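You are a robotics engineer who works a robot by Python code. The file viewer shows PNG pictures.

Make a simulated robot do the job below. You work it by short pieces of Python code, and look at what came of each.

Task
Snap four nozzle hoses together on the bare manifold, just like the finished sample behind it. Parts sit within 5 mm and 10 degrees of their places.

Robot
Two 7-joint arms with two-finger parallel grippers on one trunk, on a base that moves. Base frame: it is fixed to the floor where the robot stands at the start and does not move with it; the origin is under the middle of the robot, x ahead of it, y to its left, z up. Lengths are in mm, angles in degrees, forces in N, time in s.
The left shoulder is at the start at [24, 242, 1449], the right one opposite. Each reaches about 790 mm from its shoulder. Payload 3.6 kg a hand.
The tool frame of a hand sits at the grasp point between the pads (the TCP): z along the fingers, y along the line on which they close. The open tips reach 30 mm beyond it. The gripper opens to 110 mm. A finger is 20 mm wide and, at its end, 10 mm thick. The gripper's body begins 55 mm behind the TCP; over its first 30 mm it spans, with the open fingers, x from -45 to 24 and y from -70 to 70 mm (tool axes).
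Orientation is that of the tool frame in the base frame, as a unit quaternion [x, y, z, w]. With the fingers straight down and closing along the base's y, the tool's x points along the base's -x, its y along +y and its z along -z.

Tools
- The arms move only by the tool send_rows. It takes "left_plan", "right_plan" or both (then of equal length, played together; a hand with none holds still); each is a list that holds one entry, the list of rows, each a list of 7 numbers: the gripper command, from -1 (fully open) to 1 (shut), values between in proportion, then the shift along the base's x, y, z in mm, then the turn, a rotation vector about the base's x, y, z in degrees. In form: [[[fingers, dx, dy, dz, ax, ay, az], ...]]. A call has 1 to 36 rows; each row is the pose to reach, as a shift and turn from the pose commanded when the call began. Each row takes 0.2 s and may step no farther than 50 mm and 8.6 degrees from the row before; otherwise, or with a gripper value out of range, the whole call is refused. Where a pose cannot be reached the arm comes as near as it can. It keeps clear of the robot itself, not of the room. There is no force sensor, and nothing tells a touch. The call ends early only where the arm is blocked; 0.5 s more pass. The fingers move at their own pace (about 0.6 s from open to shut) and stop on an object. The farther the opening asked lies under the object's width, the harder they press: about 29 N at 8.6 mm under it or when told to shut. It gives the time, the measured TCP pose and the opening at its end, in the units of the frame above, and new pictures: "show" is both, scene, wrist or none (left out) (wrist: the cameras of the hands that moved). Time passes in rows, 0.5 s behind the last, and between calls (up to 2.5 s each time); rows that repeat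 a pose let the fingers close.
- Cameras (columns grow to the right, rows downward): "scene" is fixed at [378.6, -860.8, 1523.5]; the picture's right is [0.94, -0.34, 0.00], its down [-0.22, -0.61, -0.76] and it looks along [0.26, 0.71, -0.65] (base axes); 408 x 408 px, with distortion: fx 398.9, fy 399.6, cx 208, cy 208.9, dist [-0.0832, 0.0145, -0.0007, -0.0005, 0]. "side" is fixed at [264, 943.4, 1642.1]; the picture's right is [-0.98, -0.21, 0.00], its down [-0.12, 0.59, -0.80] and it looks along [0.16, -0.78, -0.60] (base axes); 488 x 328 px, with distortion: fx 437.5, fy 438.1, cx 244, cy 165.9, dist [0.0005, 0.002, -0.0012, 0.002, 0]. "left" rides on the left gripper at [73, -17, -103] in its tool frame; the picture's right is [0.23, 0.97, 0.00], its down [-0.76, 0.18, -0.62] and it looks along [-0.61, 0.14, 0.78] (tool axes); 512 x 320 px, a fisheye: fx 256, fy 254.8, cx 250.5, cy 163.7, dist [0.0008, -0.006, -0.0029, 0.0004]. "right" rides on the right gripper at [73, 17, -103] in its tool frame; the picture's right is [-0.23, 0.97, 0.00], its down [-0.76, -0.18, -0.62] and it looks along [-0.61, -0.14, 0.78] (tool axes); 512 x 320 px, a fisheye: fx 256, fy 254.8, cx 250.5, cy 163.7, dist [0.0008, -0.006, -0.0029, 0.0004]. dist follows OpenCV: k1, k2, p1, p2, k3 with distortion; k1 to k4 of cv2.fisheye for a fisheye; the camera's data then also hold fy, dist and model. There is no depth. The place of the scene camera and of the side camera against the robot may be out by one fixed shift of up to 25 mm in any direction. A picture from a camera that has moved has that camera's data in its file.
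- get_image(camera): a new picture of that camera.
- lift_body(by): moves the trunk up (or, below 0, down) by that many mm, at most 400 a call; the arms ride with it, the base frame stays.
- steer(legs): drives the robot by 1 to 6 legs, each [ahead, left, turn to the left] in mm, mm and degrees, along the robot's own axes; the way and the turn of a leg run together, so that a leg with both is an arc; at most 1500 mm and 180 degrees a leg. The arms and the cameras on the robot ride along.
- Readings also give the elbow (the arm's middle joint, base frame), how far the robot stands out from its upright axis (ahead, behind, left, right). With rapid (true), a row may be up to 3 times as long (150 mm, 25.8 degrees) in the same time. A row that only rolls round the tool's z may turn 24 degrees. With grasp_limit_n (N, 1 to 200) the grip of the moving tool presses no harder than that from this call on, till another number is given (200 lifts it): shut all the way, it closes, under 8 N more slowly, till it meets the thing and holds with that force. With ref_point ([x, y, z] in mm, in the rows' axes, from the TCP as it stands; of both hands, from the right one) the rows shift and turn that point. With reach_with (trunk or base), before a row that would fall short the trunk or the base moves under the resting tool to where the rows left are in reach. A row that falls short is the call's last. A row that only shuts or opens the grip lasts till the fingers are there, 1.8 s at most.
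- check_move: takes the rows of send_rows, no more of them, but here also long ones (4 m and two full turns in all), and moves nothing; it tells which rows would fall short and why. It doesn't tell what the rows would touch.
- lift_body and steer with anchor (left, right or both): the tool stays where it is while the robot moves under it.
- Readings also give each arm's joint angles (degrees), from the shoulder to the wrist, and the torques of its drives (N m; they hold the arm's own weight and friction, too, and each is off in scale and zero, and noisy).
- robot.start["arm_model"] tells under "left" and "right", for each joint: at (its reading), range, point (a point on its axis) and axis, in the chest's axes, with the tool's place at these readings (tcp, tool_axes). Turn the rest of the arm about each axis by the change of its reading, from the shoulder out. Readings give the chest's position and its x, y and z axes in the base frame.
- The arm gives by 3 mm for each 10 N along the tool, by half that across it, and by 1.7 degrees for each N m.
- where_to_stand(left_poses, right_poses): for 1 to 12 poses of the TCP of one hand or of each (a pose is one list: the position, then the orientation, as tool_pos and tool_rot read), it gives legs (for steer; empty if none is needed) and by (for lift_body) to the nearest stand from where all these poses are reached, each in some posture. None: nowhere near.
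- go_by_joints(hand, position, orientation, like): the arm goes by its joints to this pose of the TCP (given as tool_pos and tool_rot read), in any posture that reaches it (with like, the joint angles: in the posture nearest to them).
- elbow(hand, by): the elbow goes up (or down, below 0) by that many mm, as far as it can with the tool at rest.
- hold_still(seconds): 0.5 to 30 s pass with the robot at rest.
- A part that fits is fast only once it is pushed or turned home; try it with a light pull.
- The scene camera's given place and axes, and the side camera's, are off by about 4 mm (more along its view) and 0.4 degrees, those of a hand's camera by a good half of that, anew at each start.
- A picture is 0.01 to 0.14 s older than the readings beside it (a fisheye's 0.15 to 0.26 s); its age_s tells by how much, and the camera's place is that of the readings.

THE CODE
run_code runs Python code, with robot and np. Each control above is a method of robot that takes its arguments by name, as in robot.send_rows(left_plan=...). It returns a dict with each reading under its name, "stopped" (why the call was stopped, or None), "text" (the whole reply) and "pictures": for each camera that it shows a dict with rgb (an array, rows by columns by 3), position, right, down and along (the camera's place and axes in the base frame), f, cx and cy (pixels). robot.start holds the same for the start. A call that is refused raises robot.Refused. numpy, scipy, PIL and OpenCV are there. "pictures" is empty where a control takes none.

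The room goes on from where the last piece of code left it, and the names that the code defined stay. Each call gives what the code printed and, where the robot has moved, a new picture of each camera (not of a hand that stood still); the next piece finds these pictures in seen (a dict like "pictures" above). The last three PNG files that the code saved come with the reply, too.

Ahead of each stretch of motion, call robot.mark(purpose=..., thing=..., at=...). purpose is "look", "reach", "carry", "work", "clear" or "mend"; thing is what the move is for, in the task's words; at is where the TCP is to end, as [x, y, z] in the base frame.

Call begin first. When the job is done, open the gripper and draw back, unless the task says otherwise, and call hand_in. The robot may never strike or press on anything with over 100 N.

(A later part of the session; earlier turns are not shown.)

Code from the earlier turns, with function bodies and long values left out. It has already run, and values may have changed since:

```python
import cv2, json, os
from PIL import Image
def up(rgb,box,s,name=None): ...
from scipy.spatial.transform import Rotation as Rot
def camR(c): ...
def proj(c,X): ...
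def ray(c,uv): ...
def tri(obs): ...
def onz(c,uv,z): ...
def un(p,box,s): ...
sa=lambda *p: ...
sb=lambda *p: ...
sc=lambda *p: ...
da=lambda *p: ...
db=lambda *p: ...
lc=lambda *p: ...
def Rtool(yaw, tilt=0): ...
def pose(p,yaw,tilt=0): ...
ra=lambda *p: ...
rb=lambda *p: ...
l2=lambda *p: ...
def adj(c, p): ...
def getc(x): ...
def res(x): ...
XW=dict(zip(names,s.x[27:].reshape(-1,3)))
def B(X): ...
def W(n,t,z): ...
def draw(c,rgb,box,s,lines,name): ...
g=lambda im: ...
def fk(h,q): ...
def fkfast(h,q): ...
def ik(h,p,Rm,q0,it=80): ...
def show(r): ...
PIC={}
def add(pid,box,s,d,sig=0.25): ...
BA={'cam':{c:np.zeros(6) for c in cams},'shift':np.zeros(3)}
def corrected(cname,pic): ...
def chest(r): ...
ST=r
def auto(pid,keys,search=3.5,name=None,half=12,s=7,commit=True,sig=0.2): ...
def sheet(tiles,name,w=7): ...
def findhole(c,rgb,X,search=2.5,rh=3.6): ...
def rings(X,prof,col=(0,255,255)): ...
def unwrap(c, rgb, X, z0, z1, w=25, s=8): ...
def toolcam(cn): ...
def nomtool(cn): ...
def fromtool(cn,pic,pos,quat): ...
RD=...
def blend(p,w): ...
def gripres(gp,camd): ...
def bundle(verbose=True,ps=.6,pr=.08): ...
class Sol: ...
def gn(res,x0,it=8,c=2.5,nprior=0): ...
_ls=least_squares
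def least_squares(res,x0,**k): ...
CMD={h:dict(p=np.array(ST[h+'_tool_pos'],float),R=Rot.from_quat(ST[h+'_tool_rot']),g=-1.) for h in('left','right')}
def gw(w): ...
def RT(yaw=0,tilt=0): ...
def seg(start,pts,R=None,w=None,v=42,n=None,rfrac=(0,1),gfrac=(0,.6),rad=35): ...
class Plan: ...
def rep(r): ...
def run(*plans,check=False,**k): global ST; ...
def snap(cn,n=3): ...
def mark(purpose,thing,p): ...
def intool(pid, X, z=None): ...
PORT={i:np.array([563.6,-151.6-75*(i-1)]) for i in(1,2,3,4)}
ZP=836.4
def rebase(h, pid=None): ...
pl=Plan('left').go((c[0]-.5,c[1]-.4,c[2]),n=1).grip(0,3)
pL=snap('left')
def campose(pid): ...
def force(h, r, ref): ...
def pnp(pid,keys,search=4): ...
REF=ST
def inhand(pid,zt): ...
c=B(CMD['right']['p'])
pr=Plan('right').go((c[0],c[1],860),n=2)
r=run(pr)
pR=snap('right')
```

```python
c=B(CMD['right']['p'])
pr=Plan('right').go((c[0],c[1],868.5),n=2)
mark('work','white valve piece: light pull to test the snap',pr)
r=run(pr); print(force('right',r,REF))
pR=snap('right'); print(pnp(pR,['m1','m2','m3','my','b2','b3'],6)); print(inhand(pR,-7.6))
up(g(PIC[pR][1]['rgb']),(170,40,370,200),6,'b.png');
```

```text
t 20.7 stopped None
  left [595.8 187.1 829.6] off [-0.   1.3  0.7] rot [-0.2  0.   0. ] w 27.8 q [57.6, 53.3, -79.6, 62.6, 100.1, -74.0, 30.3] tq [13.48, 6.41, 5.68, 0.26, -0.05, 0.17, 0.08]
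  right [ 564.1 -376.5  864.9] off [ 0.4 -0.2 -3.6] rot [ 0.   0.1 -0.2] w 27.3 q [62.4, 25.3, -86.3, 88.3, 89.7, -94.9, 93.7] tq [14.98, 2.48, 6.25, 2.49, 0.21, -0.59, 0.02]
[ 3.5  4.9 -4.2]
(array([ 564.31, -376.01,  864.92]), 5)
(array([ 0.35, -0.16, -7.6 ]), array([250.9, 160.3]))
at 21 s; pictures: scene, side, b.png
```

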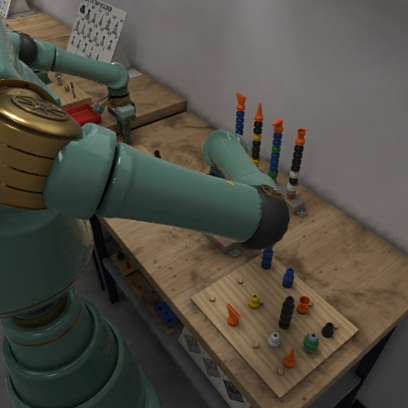

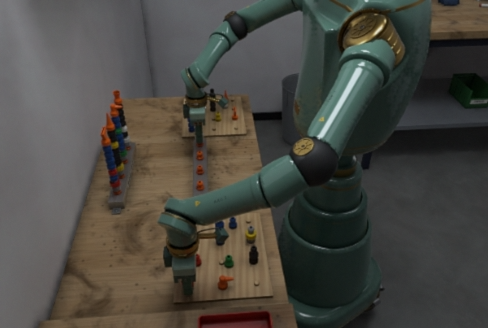

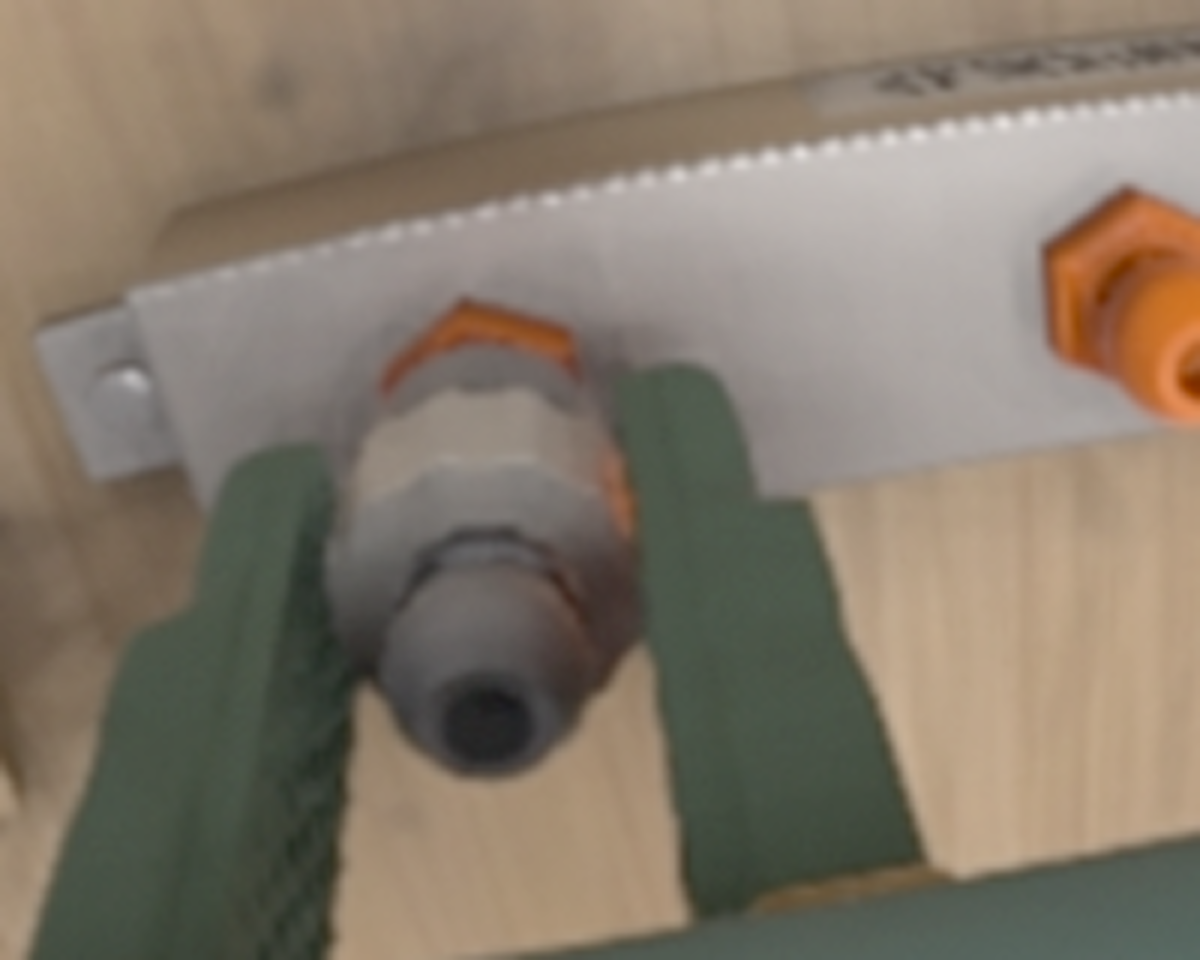

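```python
ZB=788.4
XW['elbow']=W(515.5,185,826); XW['fan']=W(433.5,-573,830)
HT=dict(vw=48.4,vr=48.4,vy=48.4,vg=48.4,k1=32,b1=32,mr=32,mw=32,my=32,mg=32,k2=52,b2=52,k3=72,b3=72,k4=92,b4=92,cone=50,flare=40,fan=42,elbow=38)
NAME=dict(vw='white valve piece',vr='red valve piece',vy='yellow valve piece',vg='green valve piece',k1='black 1-link piece',b1='blue 1-link piece',mr='red link',mw='white link',my='yellow link',mg='green link',k2='black 2-link piece',b2='blue 2-link piece',k3='black 3-link piece',b3='blue 3-link piece',k4='black 4-link piece',b4='blue 4-link piece',cone='cone nozzle',flare='flare nozzle',fan='flat nozzle',elbow='elbow nozzle')
TIP={k:(11.5 if k[0]=='v' else 22 if k[1]=='4' else 10 if k[1]=='3' else 3) for k in HT}
ONB=set(HT)-{'vw','vr'}
TOP={i:np.r_[PORT[i],ZP] for i in PORT}; TOP[4]=np.r_[PORT[4],872.4]
HOSE={1:[],2:[],3:[],4:['vw']}
HELD={'left':dict(k='vr',top=np.array([-.5,0,-7.8])),'right':None}
def obstacles(skip=()):
    o=[]
    for k in ONB:
        if k in skip: continue
        p=B(XW[k]); r=14 if k[0]=='v' else 19 if k=='fan' else 11.5
        o+=[(k,p[0],p[1],z,r if z<ZB+HT[k]-13 or k in('fan','flare') else 8) for z in np.r_[np.arange(ZB,ZB+HT[k],4),ZB+HT[k]]]
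    for i in TOP:
        if i in skip: continue
        o+=[(f'hose{i}',TOP[i][0],TOP[i][1],z,14 if z<TOP[i][2]-13 or TOP[i][2]>1000 else 8) for z in np.r_[np.arange(810,TOP[i][2],4),TOP[i][2]]]
    for i in range(1,5): o+=[('sample',802,PORT[i][1],z,19) for z in range(810,1040,10)]
    return o
def clear(plan,skip=(),held=None):
    ob=obstacles(skip); C=np.array([W(*o[1:4]) for o in ob]); rad=np.array([o[4] for o in ob]); th=np.linspace(0,2*np.pi,12,endpoint=False)
    P=(C[:,None,:]+rad[:,None,None]*np.stack([np.cos(th),np.sin(th),0*th],1)).reshape(-1,3); best=(1e9,)
    rows=[plan.start]+plan.rows; sg=1 if plan.h=='right' else -1
    for i in range(1,len(rows)):
        for u in(.25,.5,.75,1):
            p=rows[i-1][0]*(1-u)+rows[i][0]*u; R=rows[i][1].as_matrix(); w=max(55*(1-rows[i][2]),22)/2
            Q=(P-p)@R
            bx={'tip+':([-10,w,0],[10,w+12,30]),'tip-':([-10,-w-12,0],[10,-w,30]),'f+':([-12,w,-55],[12,w+19,2]),'f-':([-12,-w-19,-55],[12,-w,2]),'body':([-45,-70,-140],[25,70,-55]),'cam':([45,17*sg-30,-135],[100,17*sg+30,-80])}
            if held: bx['part']=([-12,-12,held['top'][2]],[12,12,held['top'][2]+HT[held['k']]])
            for nm,(lo,hi) in bx.items():
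                d=np.linalg.norm(np.maximum(0,np.maximum(np.array(lo)-Q,Q-np.array(hi))),axis=1); j=d.argmin()
                if d[j]<best[0]: best=(round(d[j],1),nm,ob[j//12][0],i)
    return best
def sep(a,b):
    n=max(len(a.rows),len(b.rows)); f=lambda p:np.array([r[0] for r in p.rows+[p.last()]*(n-len(p.rows))])
    A,Bb=f(a),f(b); d=np.linalg.norm((A-Bb)[:,:2],axis=1); return round(min(d.min(),np.linalg.norm((A[1:]-Bb[:-1])[:,:2],axis=1).min(),np.linalg.norm((A[:-1]-Bb[1:])[:,:2],axis=1).min()))
ORI={}
def gpose(k):
    # TCP at the grasp of part k (bench frame), and the tool's orientation
    R=RT(*ORI.get(k,(0,0))); p=B(XW[k]); tip=np.array([p[0],p[1],ZB+TIP[k]])
    zt=B(R.as_matrix()[:,2]); lean=np.hypot(zt[0],zt[1])
    mid=tip+[0,0,8+10*lean]   # the pad's point 8 mm above its end lies on the part's axis
    return mid-22*zt,R
def plan_next(h,k,zt,w=48,wrel=44,up=22):
    p=Plan(h); c=B(CMD[h]['p']); gp,R=gpose(k)
    if CMD[h]['g']>gw(wrel)+.01: p.grip(wrel,1)
    pts=[(c[0],c[1],max(zt,c[2]+1)),(gp[0],gp[1],zt),(gp[0],gp[1],gp[2]+up)]
    return p.go(*pts,R=R,w=w,rad=40,rfrac=(.15,.8),gfrac=(.3,.7))
def plan_carry(h,i,zt=None,R=None,gap=42):
    H=HELD[h]; p=Plan(h); c=B(CMD[h]['p']); R=CMD[h]['R'] if R is None else R
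    top=B(R.apply(H['top'])); hv=TOP[i]+[0,0,gap+HT[H['k']]]-top
    zt=hv[2] if zt is None else max(zt,hv[2])
    pts=[(c[0],c[1],zt),(hv[0],hv[1],zt)]+([tuple(hv)] if zt>hv[2]+.5 else [])
    return p.go(*pts,R=R,rad=40,rfrac=(.2,.85))
pr=plan_next('right','vg',932); pl=plan_carry('left',1,945)
print(clear(pr,[4,'vg']),clear(pr)[1:],clear(pl,held=HELD['left']),sep(pr,pl),len(pr.rows),len(pl.rows))
run(pr,pl,check=True)
```

```text
(np.float64(14.5), 'tip+', 'k4', 13) ('tip-', 'hose4', 3) (np.float64(38.4), 'f-', 'mr', 1) 533 16 15
16 every row is in reach
at 21 s; pictures: scene, side
```

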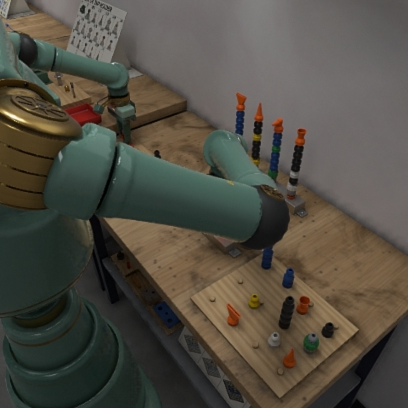

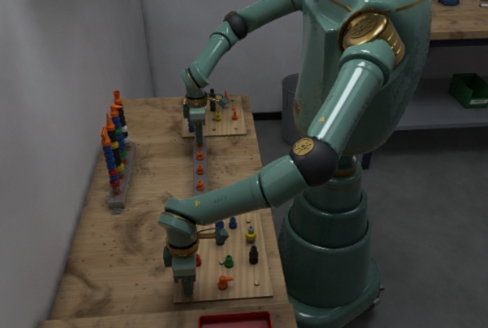

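```python
print(clear(pr))
assert clear(pr)[0]>3
mark('carry','red valve piece to port 1 (right hand lets go and reaches for the green valve piece)',pl)
r=run(pr,pl)
pR=snap('right'); pL=snap('left')
def look(pid,X,search=9,name=None):
    # where a bore of known height lies against the TCP (bench axes)
    cn,pic=PIC[pid]; c=corrected(cn,pic); uv,s_,e=findhole(c,pic['rgb'],X,search)
    Xw=B(onz(c,uv,X[2])); x0,y0=int(np.clip(uv[0]-50,0,412)),int(np.clip(uv[1]-45,0,200))
    im=up(g(pic['rgb']),(x0,y0,x0+100,y0+120),5).copy(); cv2.drawMarker(im,tuple(np.round((uv-[x0,y0]+.5)*5-.5).astype(int)),(0,255,255),0,9)
    return Xw,round(s_,2),e,im
a=look(pR,XW['vg']); b=look(pL,W(*TOP[1]))
print('vg',a[:3],campose(pR),B(XW['vg'])); print('port1',b[:3],campose(pL),inhand(pL,-7.8))
sheet([a[3],b[3]],'a.png')
```

```text
(np.float64(8.1), 'tip-', 'hose4', 3)
t 24.5 stopped None
  left [ 563.8 -152.   919.2] off [ 0.7 -0.4  0.2] rot [-0.2 -0.1 -0.1] w 27.8 q [71.5, 30.1, -90.4, 96.3, 98.1, -96.5, 97.1] tq [15.47, 0.65, 7.1, 1.4, 0.01, 0.14, 0.13]
  right [ 512.8 -714.5  849.7] off [-0.1 -1.4 -2.2] rot [ 0.1  0.1 -0.2] w 47.4 q [51.1, 68.8, -78.6, 90.9, 93.2, -72.1, 45.0] tq [10.84, 8.97, 6.32, 0.8, 0.14, 0.01, 0.1]
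vg (array([ 512.42, -712.8 ,  836.86]), np.float64(0.71), np.False_) [ 512.74 -713.96  849.87] [ 512.86 -713.18  836.86]
port1 (array([ 565.41, -151.9 ,  836.4 ]), np.float64(0.4), np.False_) [ 563.98 -152.02  919.17] (array([-0.42,  0.05, -7.8 ]), array([246.1, 160.6]))
at 24 s; pictures: scene, right, left, side, a.png
```

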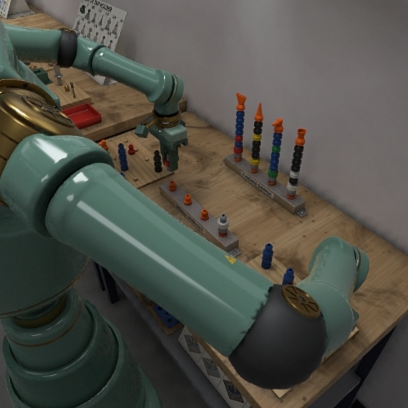

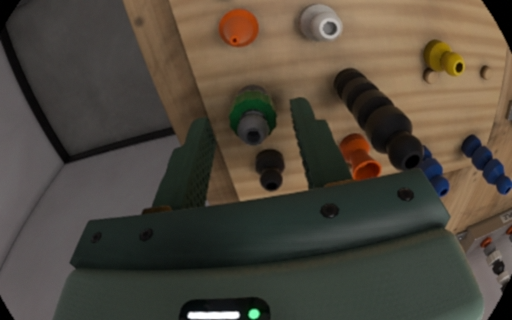

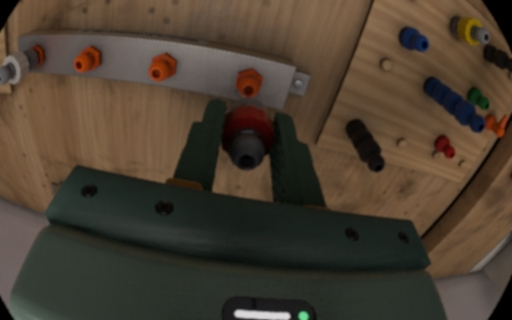

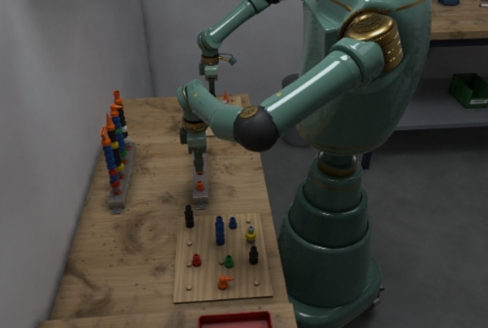

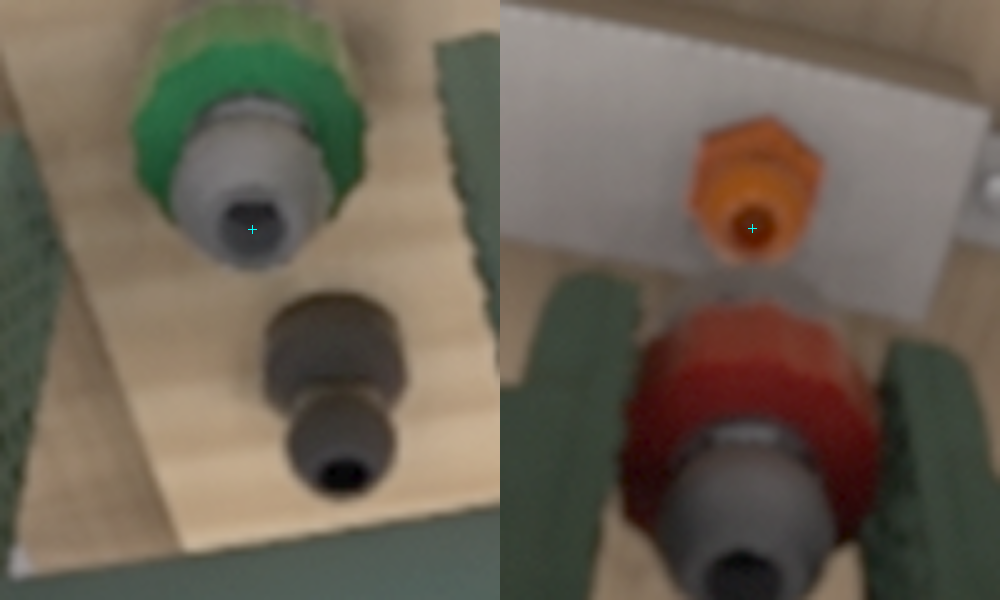

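```python
def pitch(k): return HT[k]-12.4 if k[0]=='v' else HT[k]-12
def plan_press(h,i,pid,tgt,over=5.5):
    H=HELD[h]; rebase(h,pid); c=B(CMD[h]['p']); R=CMD[h]['R']; top=B(R.apply(H['top']))
    seat=np.array([tgt[0],tgt[1],TOP[i][2]+pitch(H['k'])])-top; H['seat']=seat; H['i']=i
    p=Plan(h); D=c[2]-seat[2]
    hs=[D-(D-13)*f for f in(.15,.47,.8,1)]+[7,2,-2.5,-over]
    for j,hh in enumerate(hs):
        f=min(1,(j+1)/3); p.rows.append((W(c[0]+(seat[0]-c[0])*f,c[1]+(seat[1]-c[1])*f,seat[2]+hh),R,CMD[h]['g']))
    return p
def plan_grasp(h,k,pid,Xm):
    rebase(h,pid); XW[k]=W(Xm[0],Xm[1],XW[k][2]); gp,R=gpose(k); c=B(CMD[h]['p'])
    return Plan(h).go(((c[0]+3*gp[0])/4,(c[1]+3*gp[1])/4,(c[2]+gp[2])/2),tuple(gp),n=3).wait(1).grip(0,3)
def after_grasp(h,k):
    pid=snap(h); cn,pic=PIC[pid]; ct=adj(nomtool(cn),BA['cam'][cn]); R=CMD[h]['R']; tcp=campose(pid)
    guess=R.inv().apply(W(*(B(XW[k])*[1,1,0]+[0,0,ZB+HT[k]]-tcp)))
    uv,s_,e=findhole(ct,pic['rgb'],guess,9); v=R.apply(ray(ct,uv)[0]); o=R.apply(ct['position'])
    X=o+v*((ZB+HT[k]-tcp[2])-o[2])/v[2]; top=R.inv().apply(X)
    HELD[h]=dict(k=k,top=top); ONB.discard(k)
    print('held',k,'tcp',tcp,'top in tool',top,'guess',guess,round(s_,2),e,'w',ST[h+'_width'])
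    im=up(g(pic['rgb']),(190,70,320,220),4).copy(); cv2.drawMarker(im,tuple(np.round((uv-[190,70]+.5)*4-.5).astype(int)),(0,255,255),0,9); return im
def pull(h,REF,by=4.0):
    H=HELD[h]; pid=snap(h,1); z0=campose(pid); f0=force(h,ST,REF); c=B(CMD[h]['p'])
    print('pressed: tcp',z0,'expected seat',H['seat'],'cmd',c[2].round(1),'force',f0)
    if abs(z0[2]-H['seat'][2])>2.5 or z0[2]-c[2]<2.5: print('NOT AS EXPECTED'); return False
    p=Plan(h).go((c[0],c[1],z0[2]+by),n=2); mark('work',NAME[H['k']]+': light pull to test the snap',p); run(p)
    pid=snap(h,2); z1=campose(pid); print('pulled: tcp',z1,'rise',(z1[2]-z0[2]).round(1),'force',force(h,ST,REF))
    H['pid']=pid; H['z']=(z0[2]+z1[2])/2
    return z1[2]-z0[2]<2
def placed(h):
    H=HELD[h]; i=H['i']; HOSE[i].append(H['k']); top=B(CMD[h]['R'].apply(H['top']))
    print('hose',i,HOSE[i],'top measured',round(H['z']+top[2],1),'nominal',round(TOP[i][2]+pitch(H['k']),1))
    TOP[i]=np.r_[PORT[i],TOP[i][2]+pitch(H['k'])]; HELD[h]=None
def crop(pid,box=(170,60,340,210),s=4): return up(g(PIC[pid][1]['rgb']),box,s)
REF=ST
pl=plan_press('left',1,pL,b[0]*.75+TOP[1]*.25); pr=plan_grasp('right','vg',pR,a[0])
print(clear(pr,['vg']),clear(pl,[1]))
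mark('work','red valve piece: press onto port 1 (right hand grips the green valve piece)',pl)
r=run(pr,pl)
im=after_grasp('right','vg')
ok=pull('left',REF); print(ok)
Image.fromarray(np.hstack([im,crop(snap('left'))])).save('a.png')
```

```text
(np.float64(4.5), 'body', 'k4', 3) (np.float64(38.8), 'tip-', 'hose2', 8)
t 26.2 stopped None
  left [ 564.7 -151.3  863.4] off [0.3 0.5 4.3] rot [-0.1 -0.1 -0.1] w 27.8 q [65.3, 27.7, -90.8, 89.1, 90.5, -90.2, 91.4] tq [8.13, 1.39, 2.61, 0.18, 0.08, 0.07, 0.08]
  right [ 511.9 -712.5  831.3] off [-0.6  0.3  1.4] rot [ 0.1  0.1 -0.2] w 27.5 q [49.4, 66.6, -78.9, 87.9, 91.6, -69.6, 43.8] tq [10.1, 8.08, 5.9, 0.07, 0.22, 0.07, 0.02]
held vg tcp [ 512.51 -712.01  831.52] top in tool [-0.07 -0.38 -5.28] guess [ 0.09 -0.79 -5.28] 0.54 False w 27.5
pressed: tcp [ 565.25 -151.05  863.69] expected seat [ 564.46 -151.82  864.6 ] cmd 859.1 force [ 2.1  0.1 15.8]
t 26.9 stopped None
  left [ 565.  -150.9  864.8] off [ 0.5  0.9 -2.9] rot [-0.1 -0.1 -0.1] w 27.8 q [65.5, 27.8, -90.9, 89.7, 90.6, -90.5, 91.9] tq [14.9, 2.24, 6.77, 2.79, 0.39, -0.38, 0.13]
  right [ 513.7 -712.   829.9] off [1.3 0.8 0. ] rot [ 0.   0.1 -0.2] w 27.5 q [49.4, 66.7, -78.9, 88.1, 91.6, -69.7, 43.9] tq [10.62, 9.01, 5.99, 0.6, 0.22, 0.02, 0.09]
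pulled: tcp [ 564.81 -150.97  864.69] rise 1.0 force [ 7.1 -4.6 -6.6]
True
at 27 s; pictures: scene, right, left, side, a.png
```

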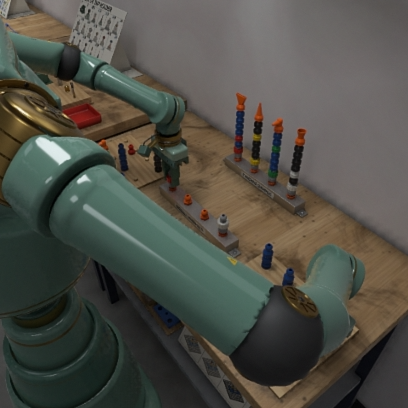

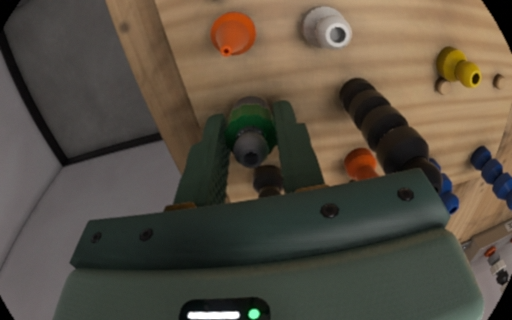

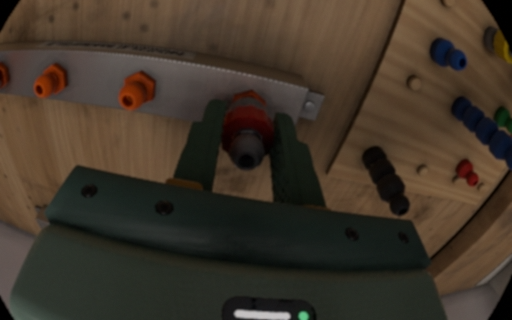

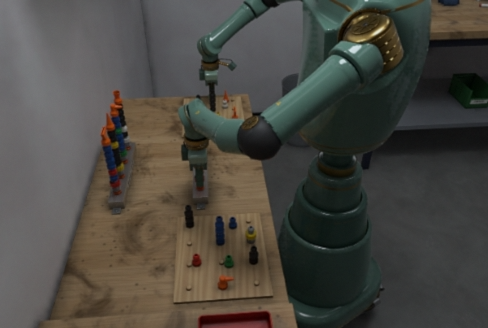

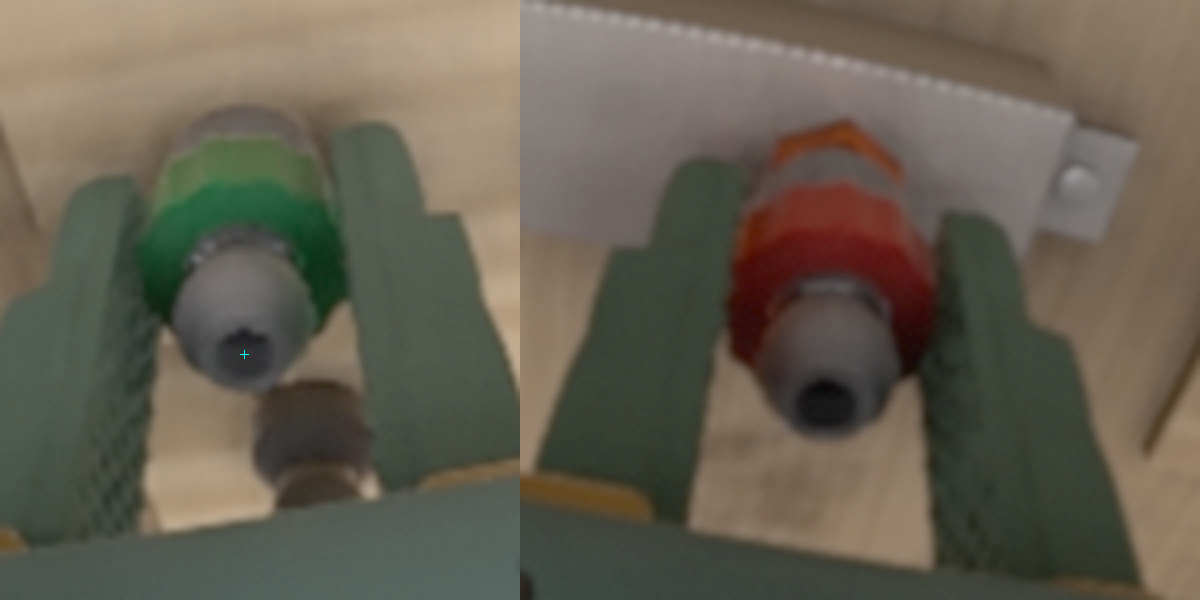

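```python
placed('left')
HELD['right']['top']=np.array([.6,-.2,-6.2])
other={'left':'right','right':'left'}
def swap(hx,k,zx,i,zy=None,Ry=None,w=48,gap=42,wait=0,go=True,minclear=3,**kw):
    # hand hx lets go and goes to part k; the other hand carries its part over hose i
    global MEAS
    hy=other[hx]; px=plan_next(hx,k,zx,w=w,**kw); py=plan_carry(hy,i,zy,Ry,gap)
    if wait: py.rows=[py.start]*wait+py.rows
    cx,cy,sp=clear(px),clear(py,held=HELD[hy]),sep(px,py); print('clear',cx,cy,'sep',sp,'rows',len(px.rows),len(py.rows))
    assert cx[0]>minclear and cy[0]>minclear and sp>195
    n=max(len(px.rows),len(py.rows)); t=robot.check_move(**{p.h+'_plan':p.arr(n) for p in(px,py)})['text']; assert 'every row is in reach' in t,t
    if not go: return
    mark('carry',f"{NAME[HELD[hy]['k']]} to hose {i} (other hand lets go and reaches for the {NAME[k]})",py)
    run(px,py); measure(hx,k,hy,i)
def measure(hx,k,hy,i):
    global MEAS
    pidx=snap(hx); pidy=snap(hy)
    Xk=W(*B(XW[k])[:2],ZB+HT[k]); a=look(pidx,Xk); b=look(pidy,W(*TOP[i]))
    print(k,a[:3],'tcp',campose(pidx),'model',B(Xk)); print('hose',i,b[:3],'tcp',campose(pidy),'model',TOP[i],'held',HELD[hy]['top'],inhand(pidy,HELD[hy]['top'][2]))
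    sheet([a[3],b[3]],'a.png'); MEAS=dict(hx=hx,k=k,hy=hy,i=i,pidx=pidx,pidy=pidy,a=a[0],b=b[0])
swap('left','vy',932,3,942)
```

```text
hose 1 ['vr'] top measured 872.0 nominal 872.4
clear (np.float64(8.1), 'tip+', 'hose1', 1) (np.float64(5.8), 'body', 'k4', 1) sep 370 rows 12 17
t 30.8 stopped None
  left [435.3  46.5 853.8] off [-0.6  0.4  1.9] rot [ 0.1  0.2 -0.1] w 47.8 q [55.2, 67.5, -92.6, 117.4, 77.7, -75.8, 79.2] tq [8.11, 5.71, 5.37, 2.02, -0.04, 0.19, 0.07]
  right [ 563.6 -300.4  919.8] off [-0.6  1.  -0.8] rot [ 0.1  0.1 -0.2] w 27.5 q [69.5, 14.9, -87.5, 86.4, 97.9, -101.9, 103.9] tq [15.22, -0.96, 6.67, 1.27, 0.19, 0.12, 0.02]
vy (array([436.18,  47.34, 836.8 ]), np.float64(0.77), np.False_) tcp [436.4   47.19 854.09] model [435.88  46.03 836.8 ]
hose 3 (array([ 564.38, -300.18,  836.4 ]), np.float64(0.43), np.False_) tcp [ 564.04 -300.44  920.12] model [ 563.6 -301.6  836.4] held [ 0.6 -0.2 -6.2] (array([ 0.71, -0.38, -6.2 ]), array([250.2, 158. ]))
at 31 s; pictures: scene, right, left, side, a.png
```

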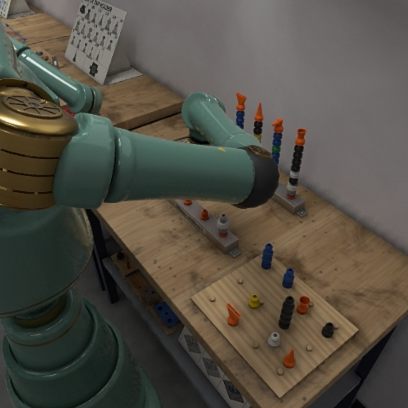

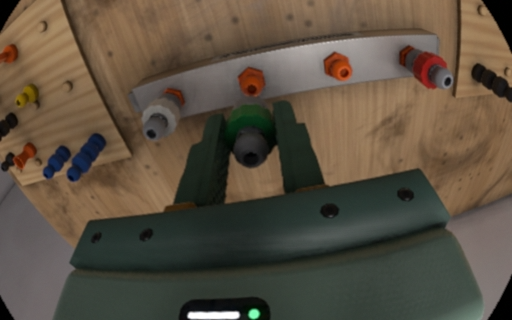

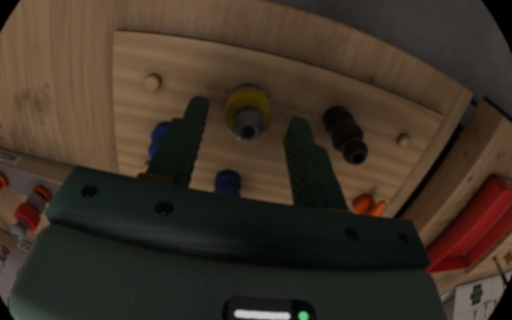

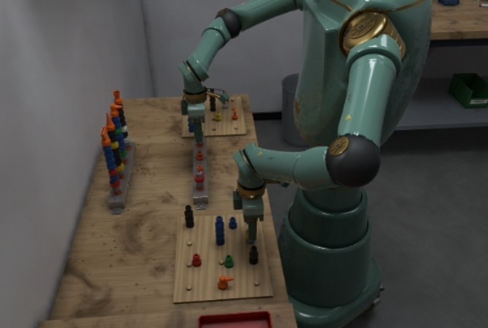

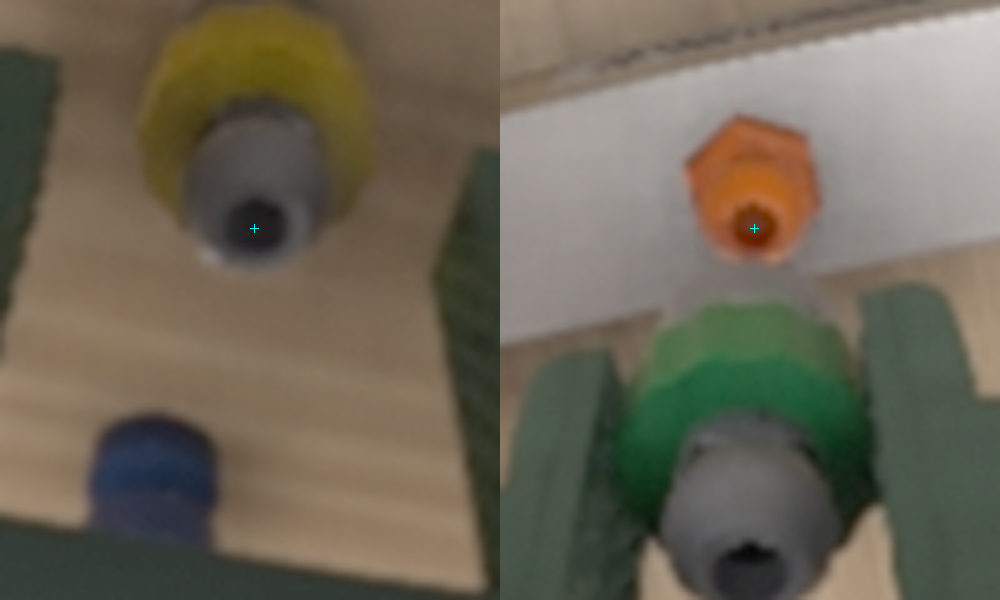

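```python
def press_grasp(wv=.8,over=5.5,minclear=3,hole=True):
    global REF
    M=MEAS; hx,hy=M['hx'],M['hy']; REF=ST; plans=[]
    py=plan_press(hy,M['i'],M['pidy'],M['b']*wv+TOP[M['i']]*(1-wv),over); plans.append(py); cy=clear(py,[M['i']]); assert cy[0]>minclear,cy
    if M['k']:
        px=plan_grasp(hx,M['k'],M['pidx'],M['a']); plans.append(px); cx=clear(px,[M['k']]); print('clear',cx,cy); assert cx[0]>minclear
    mark('work',f"{NAME[HELD[hy]['k']]}: press onto hose {M['i']}"+(f" (other hand grips the {NAME[M['k']]})" if M['k'] else ''),py)
    run(*plans); ims=[]
    if M['k'] and hole: ims.append(after_grasp(hx,M['k']))
    ok=pull(hy,REF); print('fast:',ok)
    ims.append(crop(snap(hy))); Image.fromarray(np.hstack(ims)).save('a.png')
    if ok: placed(hy)
press_grasp()
```

```text
clear (np.float64(14.9), 'f+', 'k2', 4) (np.float64(32.7), 'f-', 'hose4', 8)
t 32.7 stopped None
  left [433.4  47.6 829.5] off [-2.7  0.2 -0.4] rot [ 0.1 -0.  -0.2] w 27.5 q [54.4, 65.5, -95.4, 113.6, 74.1, -71.2, 78.1] tq [7.85, 5.62, 5.31, 2.23, -0.16, 0.21, 0.05]
  right [ 564.2 -301.8  866.5] off [-0.6 -1.6  5.8] rot [ 0.1 -0.  -0.2] w 27.5 q [63.8, 12.7, -88.1, 79.0, 90.3, -95.5, 97.5] tq [12.45, -0.79, 4.17, 1.25, 0.24, 0.13, 0.09]
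held vy tcp [434.12  47.64 829.08] top in tool [-1.27  0.11 -7.72] guess [-2.06 -0.3  -7.72] 0.78 False w 27.5
pressed: tcp [ 564.61 -301.49  866.44] expected seat [ 564.82 -300.27  866.2 ] cmd 860.7 force [2.4 0.3 5.2]
t 33.5 stopped None
  left [433.9  47.8 829.4] off [-2.2  0.5 -0.5] rot [ 0.1 -0.  -0.2] w 27.5 q [54.5, 65.6, -95.4, 113.7, 74.2, -71.2, 78.1] tq [7.85, 4.84, 5.69, 1.86, -0.14, 0.23, 0.1]
  right [ 565.4 -301.5  871.6] off [ 0.5 -1.2  1.2] rot [ 0.2  0.1 -0.2] w 27.5 q [64.5, 13.0, -88.0, 80.1, 91.2, -96.4, 98.3] tq [15.78, -0.47, 6.21, 1.72, 0.26, -0.05, 0.05]
pulled: tcp [ 564.7  -300.8   872.16] rise 5.7 force [ 2.2  2.3 -2.9]
fast: False
at 33 s; pictures: scene, right, left, side, a.png
```

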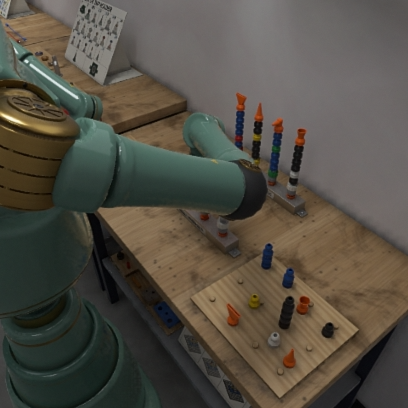

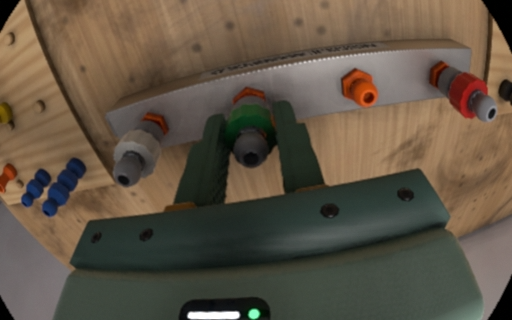

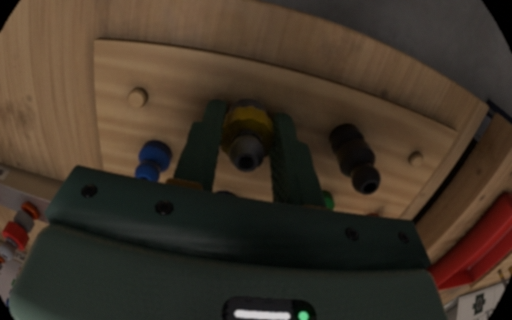

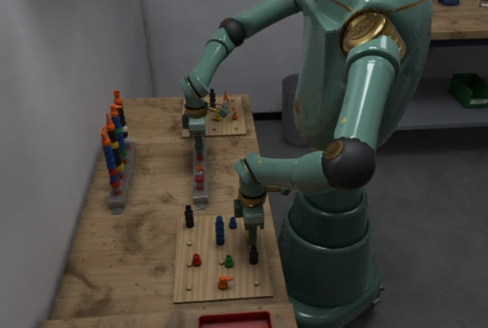

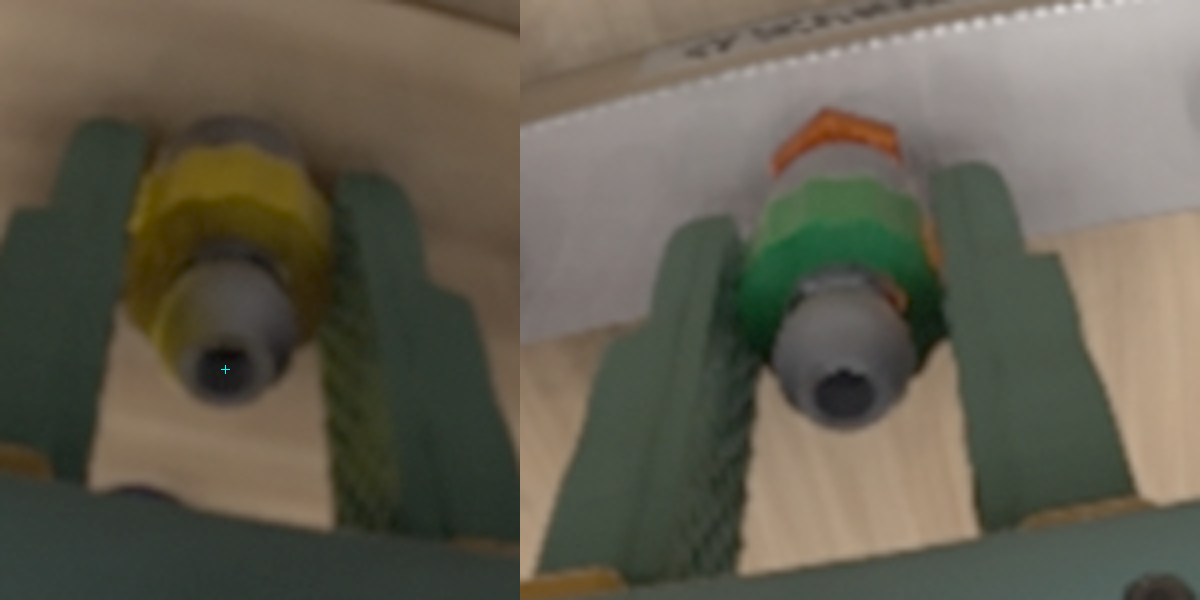

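```python
c=B(CMD['right']['p']); p=Plan('right')
for z in(865,860,857): p.rows.append((W(c[0],c[1],z),CMD['right']['R'],1.))
mark('mend','green valve piece: press home on port 3 again, harder',p)
run(p)
print(inhand(snap('right'),-6.2))
ok=pull('right',REF,by=3.0); print(ok)
Image.fromarray(crop(snap('right'))).save('a.png')
```

```text
t 34.2 stopped None
  left [433.3  47.6 829.6] off [-2.8  0.2 -0.3] rot [ 0.1 -0.  -0.2] w 27.5 q [54.4, 65.5, -95.4, 113.6, 74.1, -71.2, 78.1] tq [8.03, 4.97, 5.11, 2.24, -0.1, 0.25, 0.04]
  right [ 564.6 -301.1  865.5] off [-0.2 -0.9  8.5] rot [ 0.1  0.1 -0.4] w 27.5 q [63.8, 12.6, -88.0, 78.8, 90.3, -95.6, 97.4] tq [11.0, -1.14, 3.81, 0.02, -0.02, 0.49, 0.02]
(array([ 0.69, -0.28, -6.2 ]), array([250.4, 158. ]))
pressed: tcp [ 565.48 -300.73  865.27] expected seat [ 564.82 -300.27  866.2 ] cmd 857.0 force [-1.8 -3.3 12.9]
t 34.8 stopped None
  left [433.6  47.5 827.8] off [-2.5  0.2 -2.1] rot [ 0.   0.1 -0.2] w 27.5 q [54.5, 65.6, -95.4, 113.8, 74.2, -71.3, 78.2] tq [9.12, 5.7, 5.08, 2.47, 0.03, 0.09, 0.12]
  right [ 565.1 -300.9  866.1] off [ 0.3 -0.6 -2.2] rot [ 0.   0.2 -0.4] w 27.5 q [64.0, 12.8, -88.1, 79.4, 90.6, -95.9, 97.9] tq [19.96, -2.28, 8.82, 2.79, -0.13, 0.21, 0.06]
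pulled: tcp [ 565.82 -300.85  865.95] rise 0.7 force [ -0.4  -0.2 -10.5]
True
at 35 s; pictures: scene, right, side, a.png
```

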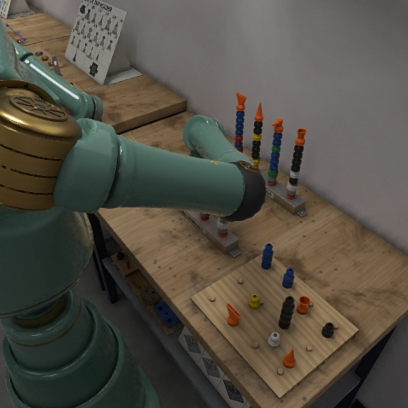

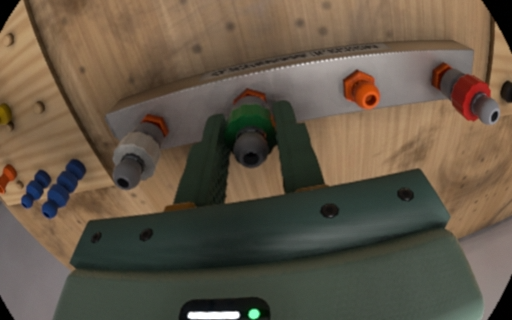

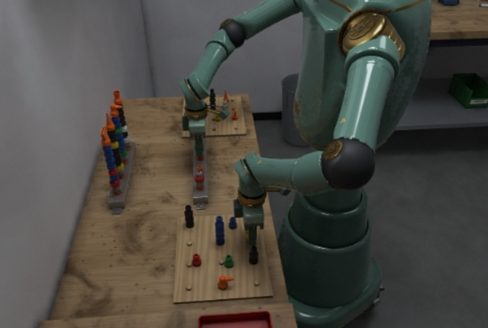

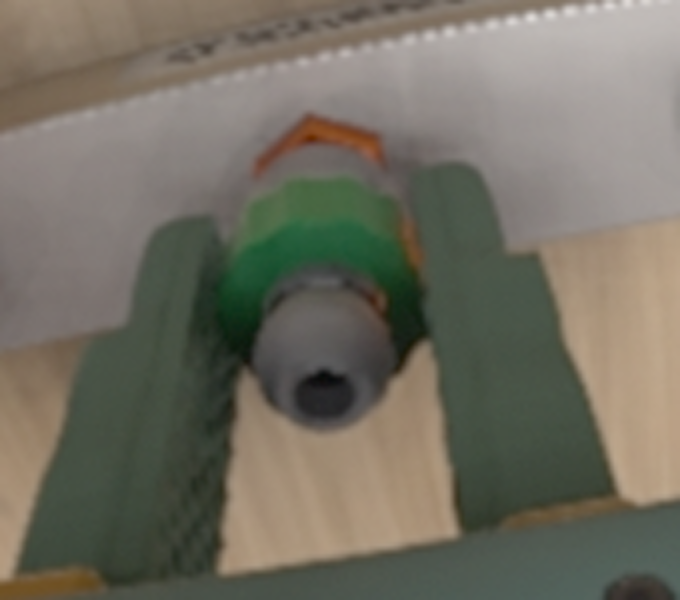

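```python
placed('right')
swap('right','k1',935,2,945,w=44)
```

```text
hose 3 ['vg'] top measured 871.8 nominal 872.4
clear (np.float64(7.0), 'tip-', 'hose3', 1) (np.float64(27.2), 'body', 'b4', 1) sep 312 rows 18 13
t 38.8 stopped None
  left [ 560.7 -224.6  917.3] off [-1.6  2.2 -1.8] rot [ 0.   0.1 -0.2] w 27.5 q [72.5, 17.9, -92.3, 89.1, 98.7, -97.2, 102.7] tq [15.28, -0.86, 6.66, 1.55, -0.06, 0.15, 0.07]
  right [ 568.2 -711.4  845.5] off [ 0.3 -0.   2.1] rot [ 0.1  0.3 -0.3] w 43.9 q [54.0, 59.3, -75.9, 76.9, 96.5, -77.1, 40.4] tq [11.99, 7.47, 6.22, 0.66, 0.15, 0.07, 0.09]
k1 (array([ 569.62, -707.75,  820.4 ]), np.float64(0.15), np.False_) tcp [ 568.72 -712.36  845.68] model [ 567.92 -711.41  820.4 ]
hose 2 (array([ 564.11, -226.17,  836.4 ]), np.float64(0.41), np.False_) tcp [ 560.96 -225.02  917.33] model [ 563.6 -226.6  836.4] held [-1.27  0.11 -7.72] (array([-1.57,  0.2 , -7.72]), array([245.9, 162.4]))
at 39 s; pictures: scene, right, left, side, a.png
```

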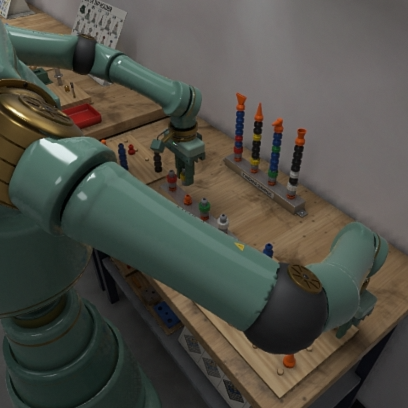

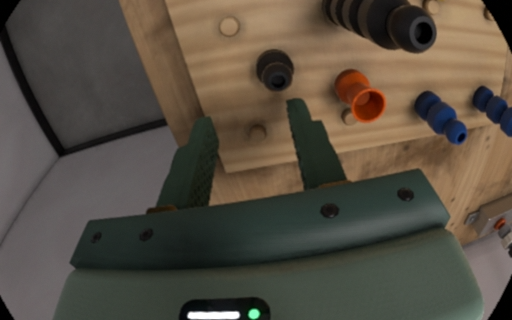

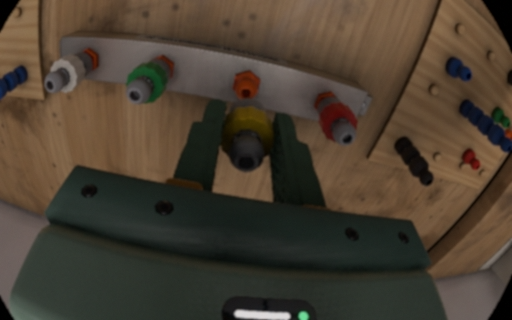

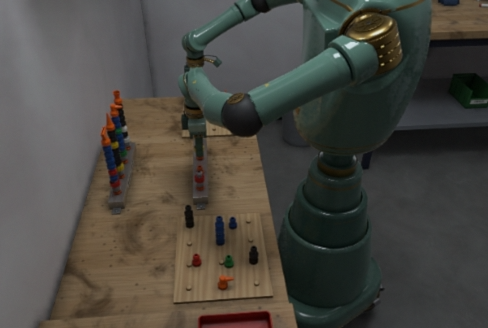

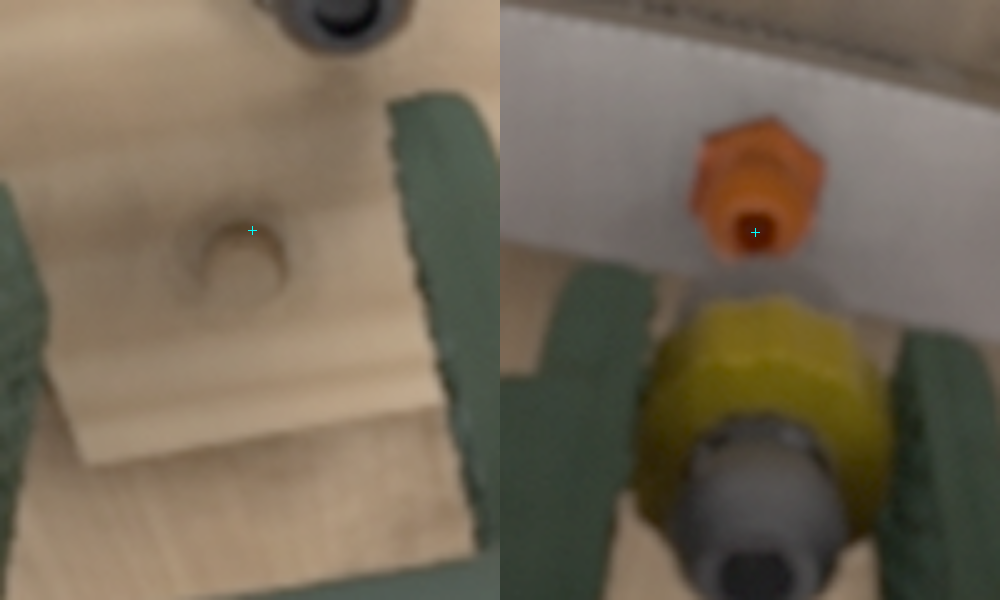

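```python
pid=MEAS['pidx']; c=corrected(*PIC[pid])
print(B(onz(c,(278,80),820.4)))
a=look(pid,onz(c,(278,80),820.4)); print(a[:3])
for k in('k4','b2'): print(k,look(pid,XW[k])[:3],B(XW[k]))
print('peg',B(onz(c,(256.5,133),794)),B(onz(c,(229,27),794)),'flare',B(onz(c,(369,105),828.4)))
rp=[p for p in PIC if p.startswith('right')]; print(rp)
ims=[]
for p in rp:
    cc=corrected(*PIC[p]); uv=proj(cc,XW['k1'])[0]
    if 15<uv[0]<500 and 15<uv[1]<300:
        x0,y0=int(np.clip(uv[0]-40,0,432)),int(np.clip(uv[1]-55,0,240))
        im=up(g(PIC[p][1]['rgb']),(x0,y0,x0+80,y0+80),3).copy(); cv2.drawMarker(im,tuple(np.round((uv-[x0,y0]+.5)*3-.5).astype(int)),(0,255,255),0,9); cv2.putText(im,p,(2,14),0,.5,(255,255,255)); ims.append(im)
sheet(ims,'a.png',5)
up(g(PIC[pid][1]['rgb']),(190,0,490,190),4,'b.png');
```

```text
[ 544.19 -691.8   820.4 ]
(array([ 545.51, -691.72,  820.4 ]), np.float64(0.74), np.False_)
k4 (array([ 512.8 , -644.44,  879.28]), np.float64(1.8), np.False_) [ 512.71 -642.9   879.28]
b2 (array([ 591.95, -575.4 ,  839.38]), np.float64(0.89), np.False_) [ 593.92 -573.97  839.38]
peg [ 590.21 -713.36  794.  ] [ 513.46 -712.39  794.  ] flare [ 564.54 -643.97  828.4 ]
['right0', 'right1', 'right2', 'right3', 'right9', 'right11', 'right12', 'right14', 'right16', 'right17', 'right18', 'right19', 'right21', 'right26', 'right28', 'right29', 'right30', 'right31', 'right32', 'right33', 'right34', 'right35']
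at 39 s; pictures: a.png, b.png
```

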